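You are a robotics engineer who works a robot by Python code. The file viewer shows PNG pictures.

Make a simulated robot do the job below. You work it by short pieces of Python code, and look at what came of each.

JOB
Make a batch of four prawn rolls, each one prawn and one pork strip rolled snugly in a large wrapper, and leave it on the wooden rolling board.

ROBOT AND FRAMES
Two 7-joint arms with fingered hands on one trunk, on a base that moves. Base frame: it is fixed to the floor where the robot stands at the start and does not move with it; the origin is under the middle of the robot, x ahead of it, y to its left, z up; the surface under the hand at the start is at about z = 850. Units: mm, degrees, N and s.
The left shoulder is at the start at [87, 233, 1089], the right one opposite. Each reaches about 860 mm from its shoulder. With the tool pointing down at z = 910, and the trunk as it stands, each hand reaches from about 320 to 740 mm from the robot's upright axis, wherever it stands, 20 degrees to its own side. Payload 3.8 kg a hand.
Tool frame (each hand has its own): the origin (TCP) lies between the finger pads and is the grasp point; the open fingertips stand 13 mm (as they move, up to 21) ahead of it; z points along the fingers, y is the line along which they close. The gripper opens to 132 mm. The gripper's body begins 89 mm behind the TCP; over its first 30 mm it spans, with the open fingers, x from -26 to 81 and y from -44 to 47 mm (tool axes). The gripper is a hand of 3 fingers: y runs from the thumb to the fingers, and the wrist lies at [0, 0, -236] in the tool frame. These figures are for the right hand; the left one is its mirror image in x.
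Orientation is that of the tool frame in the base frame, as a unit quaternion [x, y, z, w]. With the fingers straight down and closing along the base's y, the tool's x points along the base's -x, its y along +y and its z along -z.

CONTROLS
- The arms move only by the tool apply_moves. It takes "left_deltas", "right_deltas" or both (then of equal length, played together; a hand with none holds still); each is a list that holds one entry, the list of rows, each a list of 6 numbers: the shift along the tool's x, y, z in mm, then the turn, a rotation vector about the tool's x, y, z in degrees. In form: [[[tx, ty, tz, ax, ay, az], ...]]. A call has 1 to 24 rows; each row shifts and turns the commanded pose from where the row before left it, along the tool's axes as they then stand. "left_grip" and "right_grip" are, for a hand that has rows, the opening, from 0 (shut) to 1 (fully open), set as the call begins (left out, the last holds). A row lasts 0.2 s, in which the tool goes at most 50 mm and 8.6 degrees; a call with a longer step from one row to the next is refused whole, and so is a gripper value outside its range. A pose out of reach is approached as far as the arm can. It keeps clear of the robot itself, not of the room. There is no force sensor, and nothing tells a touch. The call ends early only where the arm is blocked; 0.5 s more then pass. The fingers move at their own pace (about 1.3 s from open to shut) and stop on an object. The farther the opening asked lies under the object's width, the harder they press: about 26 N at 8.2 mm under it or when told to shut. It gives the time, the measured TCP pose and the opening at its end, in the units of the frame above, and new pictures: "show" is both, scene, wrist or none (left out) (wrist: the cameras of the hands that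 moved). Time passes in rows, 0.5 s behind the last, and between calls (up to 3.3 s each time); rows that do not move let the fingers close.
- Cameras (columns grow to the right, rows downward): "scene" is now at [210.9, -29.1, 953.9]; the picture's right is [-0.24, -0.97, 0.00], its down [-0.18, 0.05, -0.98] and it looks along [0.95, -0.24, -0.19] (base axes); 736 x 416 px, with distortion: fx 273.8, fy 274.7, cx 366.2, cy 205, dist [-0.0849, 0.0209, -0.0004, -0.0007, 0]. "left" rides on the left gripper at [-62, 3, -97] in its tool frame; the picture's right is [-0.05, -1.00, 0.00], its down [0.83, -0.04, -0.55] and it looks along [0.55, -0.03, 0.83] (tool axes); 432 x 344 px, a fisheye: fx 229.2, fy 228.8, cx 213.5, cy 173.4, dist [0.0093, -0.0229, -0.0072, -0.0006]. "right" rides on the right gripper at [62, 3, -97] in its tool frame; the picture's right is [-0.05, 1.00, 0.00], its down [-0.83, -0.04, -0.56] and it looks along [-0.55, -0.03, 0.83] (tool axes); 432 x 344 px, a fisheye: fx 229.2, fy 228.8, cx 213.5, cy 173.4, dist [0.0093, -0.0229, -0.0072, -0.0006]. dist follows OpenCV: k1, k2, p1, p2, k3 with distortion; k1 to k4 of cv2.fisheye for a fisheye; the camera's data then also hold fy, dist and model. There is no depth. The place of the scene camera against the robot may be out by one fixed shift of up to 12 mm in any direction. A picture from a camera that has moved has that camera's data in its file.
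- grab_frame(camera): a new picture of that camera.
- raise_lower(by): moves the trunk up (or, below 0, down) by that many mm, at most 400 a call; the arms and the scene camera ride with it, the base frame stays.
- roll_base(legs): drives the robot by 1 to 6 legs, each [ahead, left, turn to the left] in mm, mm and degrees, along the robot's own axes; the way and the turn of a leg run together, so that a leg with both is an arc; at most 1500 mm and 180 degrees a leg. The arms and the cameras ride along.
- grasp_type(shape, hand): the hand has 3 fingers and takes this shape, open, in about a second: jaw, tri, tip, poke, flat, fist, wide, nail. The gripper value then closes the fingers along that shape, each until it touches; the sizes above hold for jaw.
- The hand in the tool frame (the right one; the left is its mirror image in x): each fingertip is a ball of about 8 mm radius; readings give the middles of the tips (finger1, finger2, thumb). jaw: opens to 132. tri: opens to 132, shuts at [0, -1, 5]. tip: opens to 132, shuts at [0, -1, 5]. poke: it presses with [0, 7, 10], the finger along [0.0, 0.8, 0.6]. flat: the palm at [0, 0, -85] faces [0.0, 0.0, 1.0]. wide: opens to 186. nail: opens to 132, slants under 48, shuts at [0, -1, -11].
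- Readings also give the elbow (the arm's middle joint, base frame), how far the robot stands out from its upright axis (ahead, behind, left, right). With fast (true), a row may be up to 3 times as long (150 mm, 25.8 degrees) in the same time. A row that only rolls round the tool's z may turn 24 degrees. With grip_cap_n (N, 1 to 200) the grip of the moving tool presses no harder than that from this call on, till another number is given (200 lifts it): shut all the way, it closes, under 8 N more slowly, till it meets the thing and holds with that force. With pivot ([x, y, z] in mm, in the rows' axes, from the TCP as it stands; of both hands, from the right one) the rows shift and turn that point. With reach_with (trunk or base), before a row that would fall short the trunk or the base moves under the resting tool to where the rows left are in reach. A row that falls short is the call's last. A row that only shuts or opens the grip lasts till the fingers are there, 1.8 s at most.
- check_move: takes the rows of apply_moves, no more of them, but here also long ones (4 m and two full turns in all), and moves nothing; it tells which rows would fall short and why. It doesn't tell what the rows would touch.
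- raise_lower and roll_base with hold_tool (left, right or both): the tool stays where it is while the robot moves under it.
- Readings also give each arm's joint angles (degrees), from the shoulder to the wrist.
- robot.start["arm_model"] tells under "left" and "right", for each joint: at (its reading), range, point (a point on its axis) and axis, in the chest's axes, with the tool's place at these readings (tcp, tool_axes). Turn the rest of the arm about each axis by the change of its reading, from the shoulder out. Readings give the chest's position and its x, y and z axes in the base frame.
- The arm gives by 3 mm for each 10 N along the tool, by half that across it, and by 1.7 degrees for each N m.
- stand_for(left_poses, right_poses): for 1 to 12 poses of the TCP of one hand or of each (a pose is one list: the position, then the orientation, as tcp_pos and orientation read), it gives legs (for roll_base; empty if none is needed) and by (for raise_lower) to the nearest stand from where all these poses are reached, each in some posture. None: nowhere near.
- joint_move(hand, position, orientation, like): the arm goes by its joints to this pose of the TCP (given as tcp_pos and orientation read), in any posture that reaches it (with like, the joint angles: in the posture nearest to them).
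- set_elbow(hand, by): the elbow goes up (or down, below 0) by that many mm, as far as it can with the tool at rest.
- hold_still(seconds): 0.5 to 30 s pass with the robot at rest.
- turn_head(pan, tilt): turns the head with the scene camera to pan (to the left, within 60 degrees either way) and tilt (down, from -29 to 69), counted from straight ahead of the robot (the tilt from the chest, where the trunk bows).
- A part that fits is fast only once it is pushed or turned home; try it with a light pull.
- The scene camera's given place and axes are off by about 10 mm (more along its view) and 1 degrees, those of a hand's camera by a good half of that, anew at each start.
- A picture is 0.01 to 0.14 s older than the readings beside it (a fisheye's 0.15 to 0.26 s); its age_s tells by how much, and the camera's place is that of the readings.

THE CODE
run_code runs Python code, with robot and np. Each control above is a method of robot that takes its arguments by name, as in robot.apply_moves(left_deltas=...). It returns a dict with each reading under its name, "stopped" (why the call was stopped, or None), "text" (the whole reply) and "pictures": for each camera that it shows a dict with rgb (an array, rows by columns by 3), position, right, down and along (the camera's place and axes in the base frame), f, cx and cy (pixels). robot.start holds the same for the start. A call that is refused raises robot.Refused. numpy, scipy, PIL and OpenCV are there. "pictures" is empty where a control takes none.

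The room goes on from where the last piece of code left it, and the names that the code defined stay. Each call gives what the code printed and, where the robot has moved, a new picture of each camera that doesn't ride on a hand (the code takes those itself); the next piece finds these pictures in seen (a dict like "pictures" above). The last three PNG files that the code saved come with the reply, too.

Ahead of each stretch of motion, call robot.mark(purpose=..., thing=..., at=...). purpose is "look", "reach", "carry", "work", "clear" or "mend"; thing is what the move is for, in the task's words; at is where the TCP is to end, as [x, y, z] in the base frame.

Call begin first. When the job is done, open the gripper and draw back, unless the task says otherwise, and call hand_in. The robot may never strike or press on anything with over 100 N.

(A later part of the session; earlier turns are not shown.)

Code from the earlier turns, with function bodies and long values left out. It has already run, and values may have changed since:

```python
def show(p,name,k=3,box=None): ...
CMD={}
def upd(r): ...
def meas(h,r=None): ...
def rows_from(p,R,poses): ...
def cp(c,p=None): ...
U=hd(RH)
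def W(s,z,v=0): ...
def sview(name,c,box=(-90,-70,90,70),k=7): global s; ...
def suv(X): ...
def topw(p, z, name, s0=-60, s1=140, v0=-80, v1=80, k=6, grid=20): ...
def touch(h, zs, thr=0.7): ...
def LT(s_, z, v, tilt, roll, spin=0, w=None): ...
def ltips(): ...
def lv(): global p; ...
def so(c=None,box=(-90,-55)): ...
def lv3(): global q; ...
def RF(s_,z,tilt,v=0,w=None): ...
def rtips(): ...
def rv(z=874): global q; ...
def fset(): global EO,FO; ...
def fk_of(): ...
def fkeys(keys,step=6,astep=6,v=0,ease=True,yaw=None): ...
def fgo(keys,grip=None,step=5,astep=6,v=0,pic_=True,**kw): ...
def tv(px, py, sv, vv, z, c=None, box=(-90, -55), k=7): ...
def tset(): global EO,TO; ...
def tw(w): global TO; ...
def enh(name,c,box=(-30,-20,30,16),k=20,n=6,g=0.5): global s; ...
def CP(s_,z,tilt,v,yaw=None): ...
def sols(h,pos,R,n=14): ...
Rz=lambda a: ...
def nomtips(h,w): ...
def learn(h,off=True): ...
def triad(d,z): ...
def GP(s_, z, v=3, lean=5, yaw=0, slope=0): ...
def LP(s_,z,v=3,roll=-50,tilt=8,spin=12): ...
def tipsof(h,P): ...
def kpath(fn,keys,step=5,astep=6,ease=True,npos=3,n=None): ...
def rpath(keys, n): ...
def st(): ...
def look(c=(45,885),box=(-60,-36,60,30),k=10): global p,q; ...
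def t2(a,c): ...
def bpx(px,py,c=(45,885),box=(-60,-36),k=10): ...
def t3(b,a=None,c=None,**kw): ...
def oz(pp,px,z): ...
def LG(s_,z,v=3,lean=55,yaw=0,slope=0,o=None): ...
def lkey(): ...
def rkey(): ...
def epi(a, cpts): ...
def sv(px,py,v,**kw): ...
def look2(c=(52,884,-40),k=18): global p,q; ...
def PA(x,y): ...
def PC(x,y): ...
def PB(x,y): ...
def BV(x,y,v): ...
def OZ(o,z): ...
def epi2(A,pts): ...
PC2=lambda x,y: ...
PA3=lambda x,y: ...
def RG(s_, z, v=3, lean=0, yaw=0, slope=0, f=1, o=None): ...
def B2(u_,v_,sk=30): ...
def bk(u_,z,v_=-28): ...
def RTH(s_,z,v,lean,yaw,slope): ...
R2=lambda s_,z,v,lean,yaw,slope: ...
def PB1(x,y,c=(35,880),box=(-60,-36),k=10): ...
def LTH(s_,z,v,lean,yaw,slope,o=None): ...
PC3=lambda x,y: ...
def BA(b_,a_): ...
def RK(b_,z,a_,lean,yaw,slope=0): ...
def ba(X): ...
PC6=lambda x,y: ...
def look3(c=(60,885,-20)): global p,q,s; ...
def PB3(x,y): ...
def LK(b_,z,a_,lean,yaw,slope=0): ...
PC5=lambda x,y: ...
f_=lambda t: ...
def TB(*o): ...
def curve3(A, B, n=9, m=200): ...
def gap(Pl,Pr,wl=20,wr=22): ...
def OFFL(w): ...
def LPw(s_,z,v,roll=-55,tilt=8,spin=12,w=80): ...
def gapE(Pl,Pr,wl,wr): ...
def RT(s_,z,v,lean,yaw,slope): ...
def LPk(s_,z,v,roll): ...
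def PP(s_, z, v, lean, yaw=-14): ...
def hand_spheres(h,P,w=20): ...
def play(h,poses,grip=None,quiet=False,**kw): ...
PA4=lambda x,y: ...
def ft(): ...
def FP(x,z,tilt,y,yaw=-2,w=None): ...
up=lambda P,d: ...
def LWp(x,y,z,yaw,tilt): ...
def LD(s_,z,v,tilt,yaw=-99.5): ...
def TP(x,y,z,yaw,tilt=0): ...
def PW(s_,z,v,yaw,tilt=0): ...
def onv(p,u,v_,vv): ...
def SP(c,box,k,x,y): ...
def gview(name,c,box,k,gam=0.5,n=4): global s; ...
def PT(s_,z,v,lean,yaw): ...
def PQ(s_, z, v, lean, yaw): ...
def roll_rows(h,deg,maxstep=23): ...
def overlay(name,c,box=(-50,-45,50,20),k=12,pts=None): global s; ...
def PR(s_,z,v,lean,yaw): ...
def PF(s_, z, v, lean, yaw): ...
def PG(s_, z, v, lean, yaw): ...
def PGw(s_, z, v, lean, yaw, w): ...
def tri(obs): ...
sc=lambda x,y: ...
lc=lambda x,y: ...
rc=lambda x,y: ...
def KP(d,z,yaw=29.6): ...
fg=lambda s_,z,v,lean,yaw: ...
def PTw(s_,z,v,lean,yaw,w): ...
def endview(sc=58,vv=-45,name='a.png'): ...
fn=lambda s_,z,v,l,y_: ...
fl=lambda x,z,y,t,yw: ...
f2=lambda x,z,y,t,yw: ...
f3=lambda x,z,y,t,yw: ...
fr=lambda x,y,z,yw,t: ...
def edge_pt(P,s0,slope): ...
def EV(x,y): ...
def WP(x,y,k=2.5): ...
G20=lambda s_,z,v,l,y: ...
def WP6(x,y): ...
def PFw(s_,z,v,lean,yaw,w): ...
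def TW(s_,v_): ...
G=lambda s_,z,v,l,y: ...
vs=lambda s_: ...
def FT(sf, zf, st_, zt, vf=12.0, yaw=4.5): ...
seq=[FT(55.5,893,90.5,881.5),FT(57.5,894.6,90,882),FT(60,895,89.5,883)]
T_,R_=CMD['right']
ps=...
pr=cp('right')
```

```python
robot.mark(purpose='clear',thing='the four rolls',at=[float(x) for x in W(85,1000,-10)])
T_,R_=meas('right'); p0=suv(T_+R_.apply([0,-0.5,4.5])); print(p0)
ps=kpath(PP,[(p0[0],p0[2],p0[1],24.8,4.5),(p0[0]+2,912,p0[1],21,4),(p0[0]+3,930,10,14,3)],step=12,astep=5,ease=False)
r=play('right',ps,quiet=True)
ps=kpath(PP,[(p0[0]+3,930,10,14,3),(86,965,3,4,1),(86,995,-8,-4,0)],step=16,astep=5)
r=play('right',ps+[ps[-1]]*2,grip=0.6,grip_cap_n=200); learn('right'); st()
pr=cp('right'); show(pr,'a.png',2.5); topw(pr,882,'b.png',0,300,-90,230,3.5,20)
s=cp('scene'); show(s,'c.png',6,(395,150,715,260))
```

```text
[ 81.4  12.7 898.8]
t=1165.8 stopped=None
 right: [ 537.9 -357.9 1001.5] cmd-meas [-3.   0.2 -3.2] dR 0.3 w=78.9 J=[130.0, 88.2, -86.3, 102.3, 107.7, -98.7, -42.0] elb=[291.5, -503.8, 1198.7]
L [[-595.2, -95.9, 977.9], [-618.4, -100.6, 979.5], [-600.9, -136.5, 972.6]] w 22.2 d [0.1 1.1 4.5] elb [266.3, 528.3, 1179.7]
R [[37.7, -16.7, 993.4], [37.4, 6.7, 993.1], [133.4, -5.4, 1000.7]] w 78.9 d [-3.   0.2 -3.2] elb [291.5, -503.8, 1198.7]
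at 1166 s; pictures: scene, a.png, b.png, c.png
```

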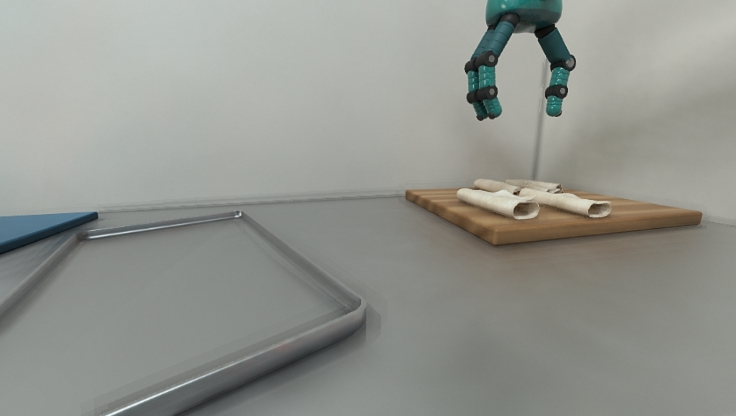

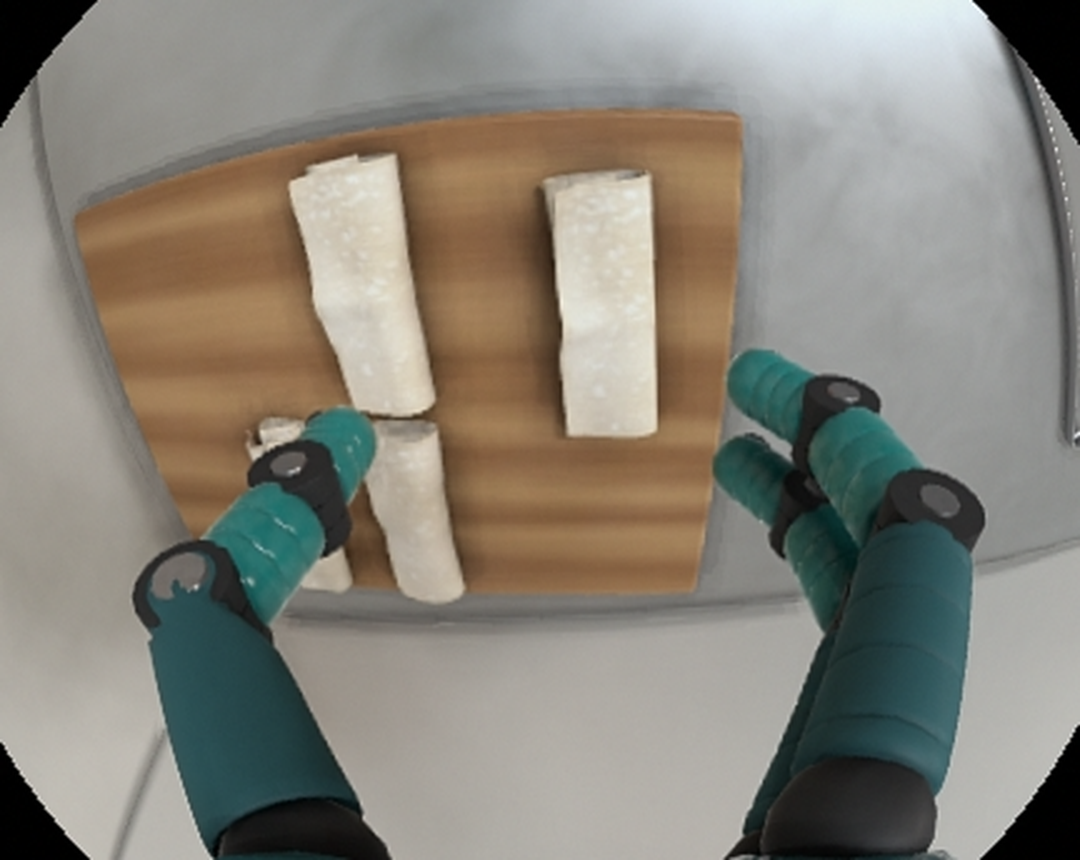

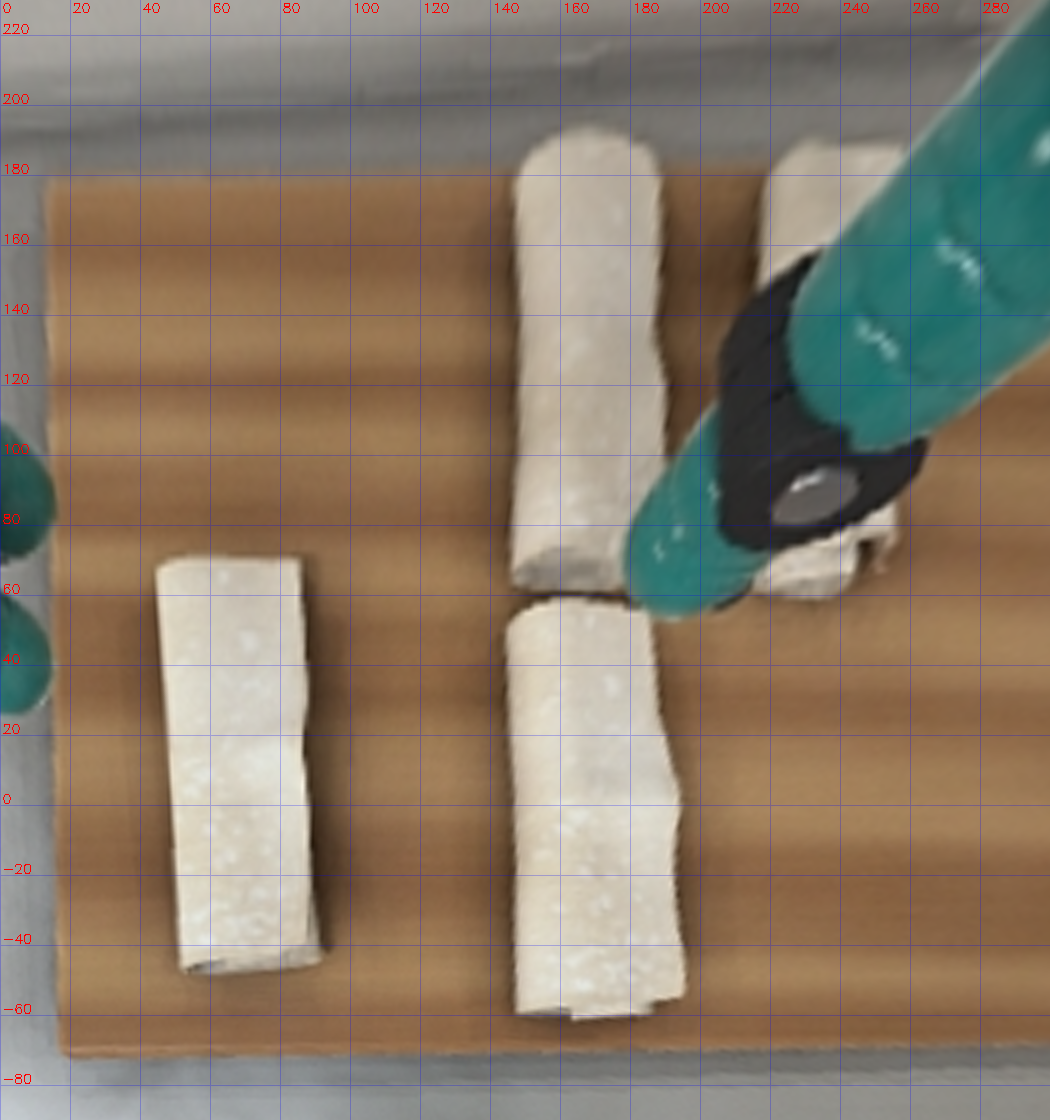

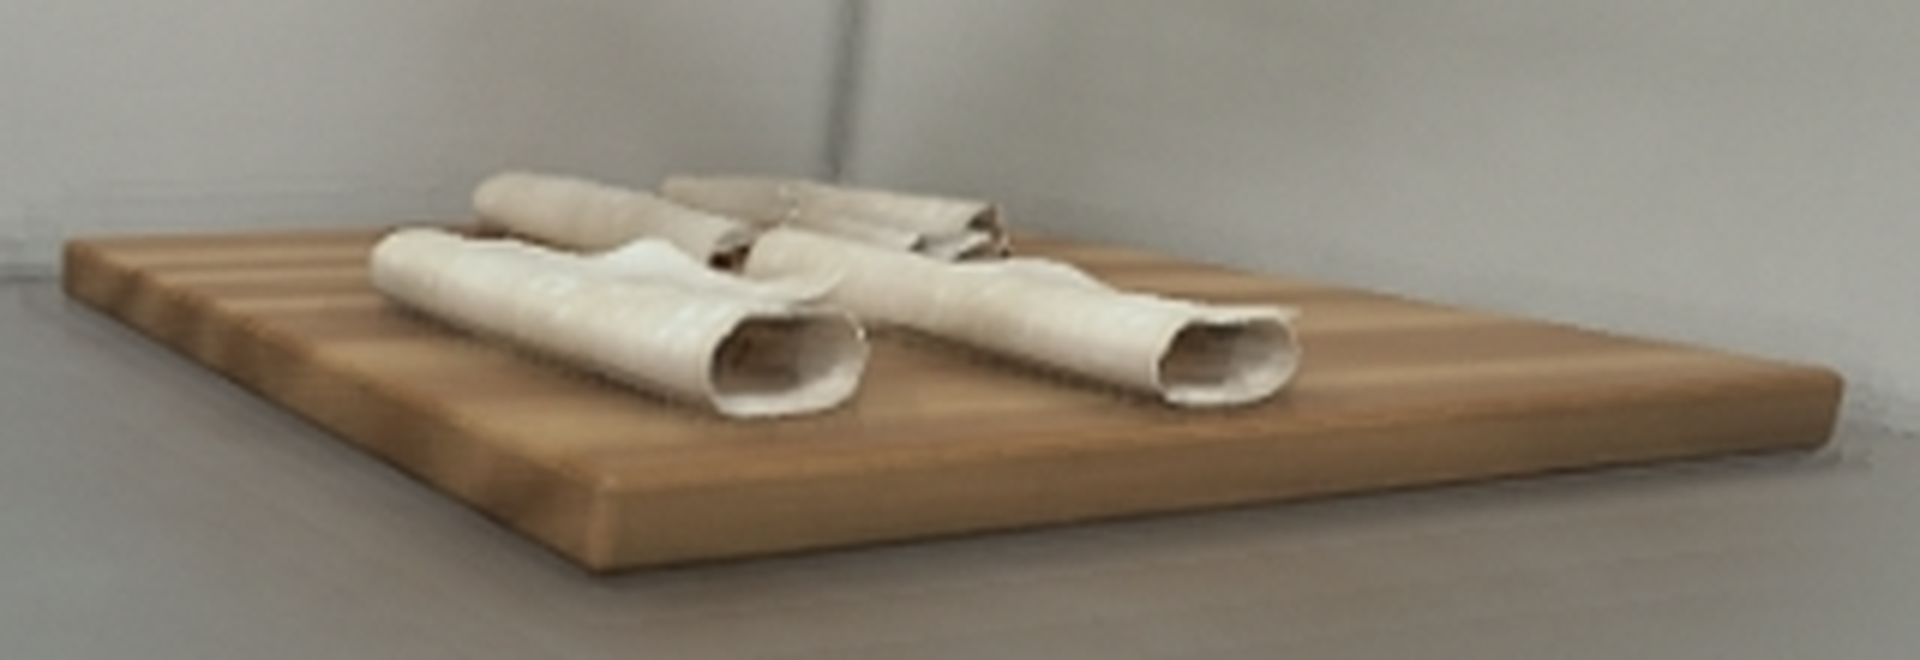

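```python
robot.mark(purpose='clear',thing='the four rolls',at=[455,-300,1010])
T_,R_=CMD['right']; n=6; w_=np.array([0.5,1,1.2,1.2,1,0.5]); a=np.cumsum(w_)/w_.sum()
goal=np.array([452,-300,1008.])
pr_=[(T_+(goal-T_)*x,R_) for x in a]
rr=rows_from(T_,R_,pr_)
r=upd(robot.apply_moves(right_deltas=[rr],left_deltas=[[[0.0]*6]*n],right_grip=0.8,left_grip=0.8)); CMD['right']=pr_[-1]
print(r['stopped'],r['right_tcp_pos'],r['left_tcp_pos'],r['right_grip_width'],r['left_grip_width'],r['right_elbow'])
upd(robot.hold_still(seconds=3))
pr=cp('right'); topw(pr,882,'a.png',0,340,-90,230,3.2,20)
s=cp('scene'); show(s,'c.png',6,(395,150,715,260))
show(cp('left'),'b.png',2)
```

```text
None [453.3, -298.6, 1010.1] [539.9, 339.0, 980.5] 103.7 105.8 [269.1, -510.8, 1205.6]
at 1170 s; pictures: scene, a.png, c.png, b.png
```

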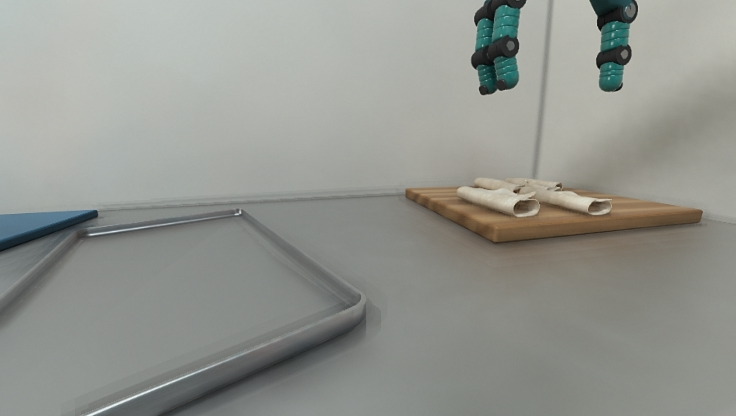

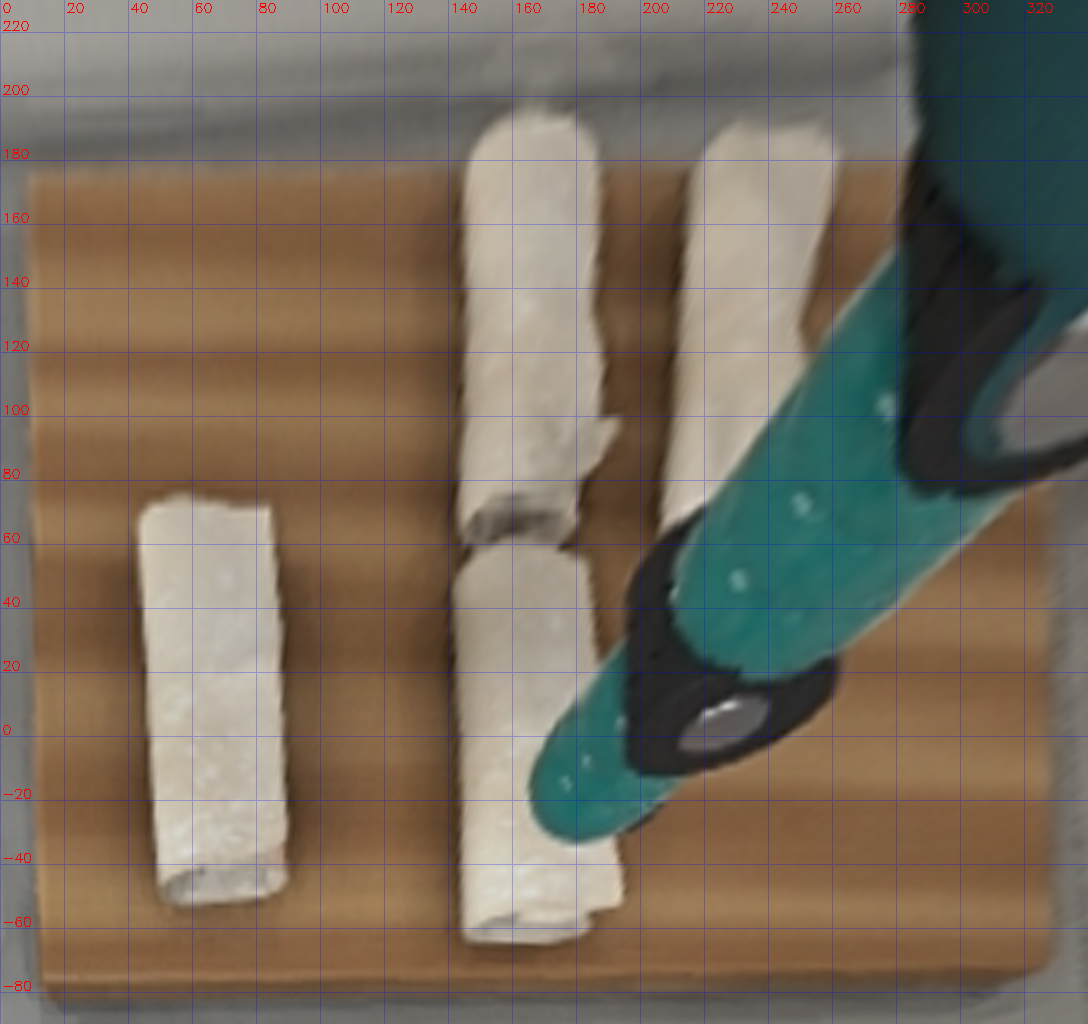

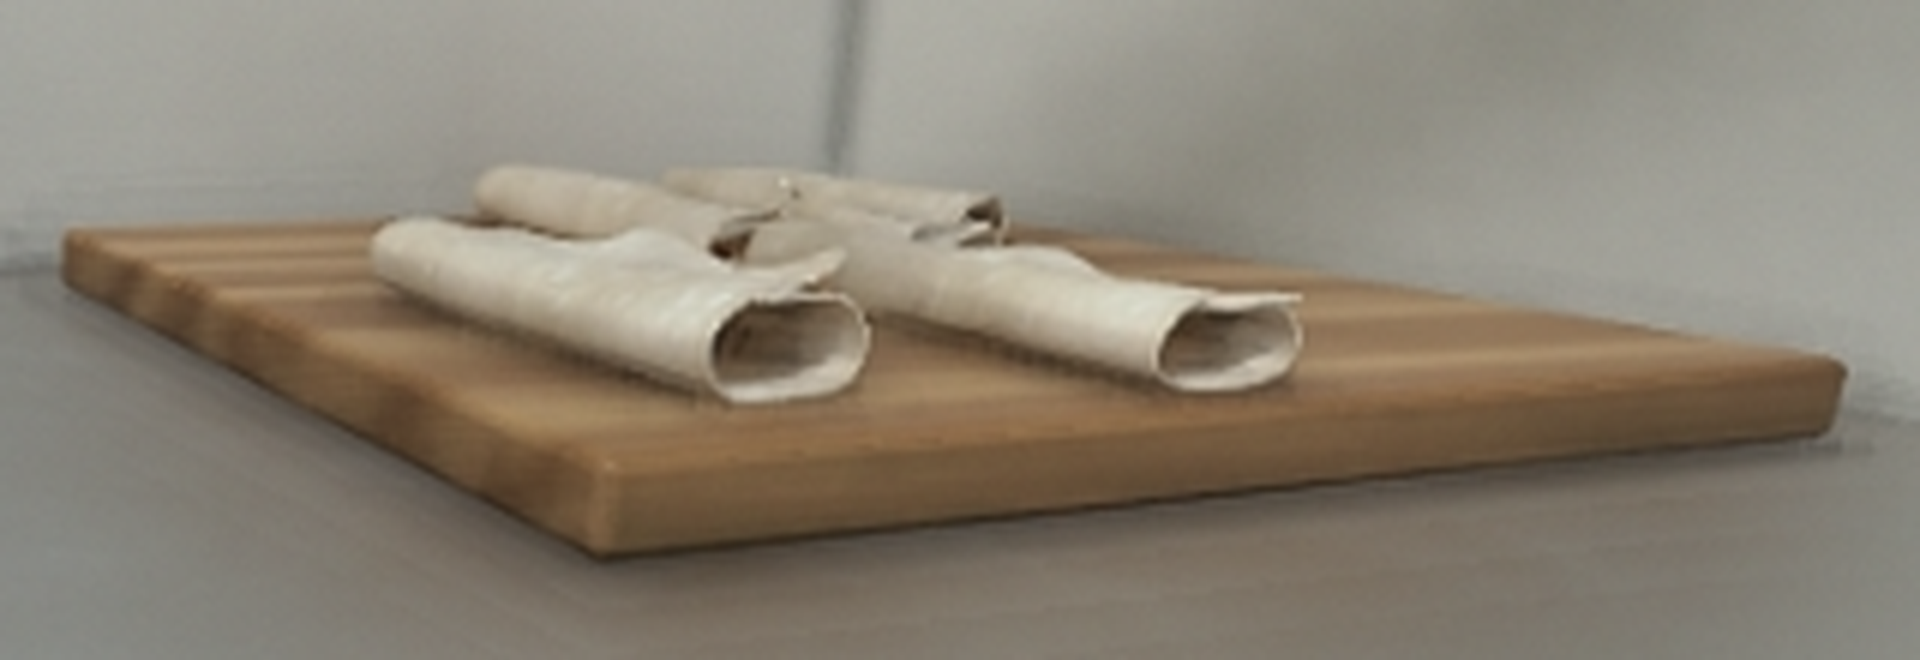

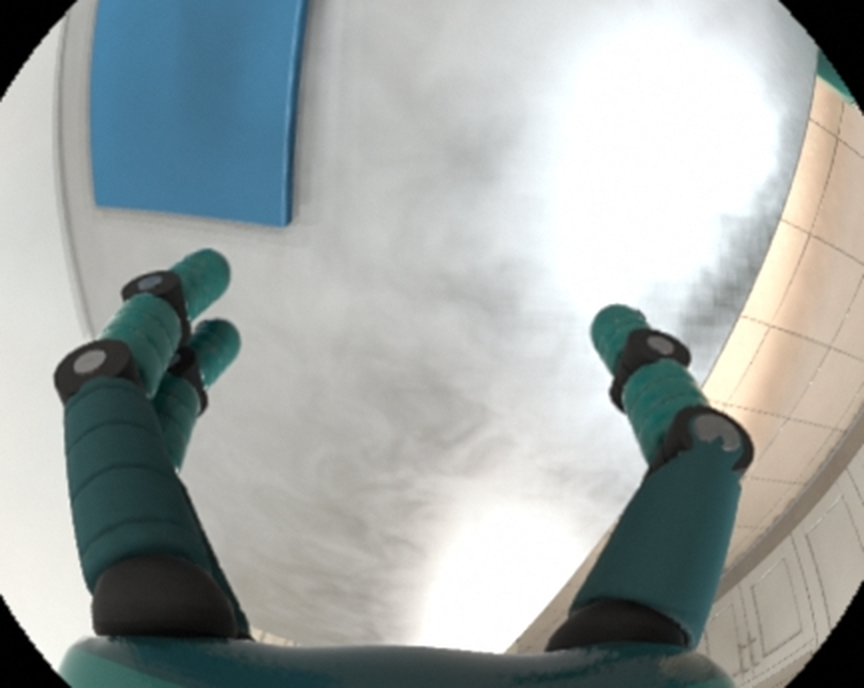

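Request:
hand_in()

```text
Handed in.
```

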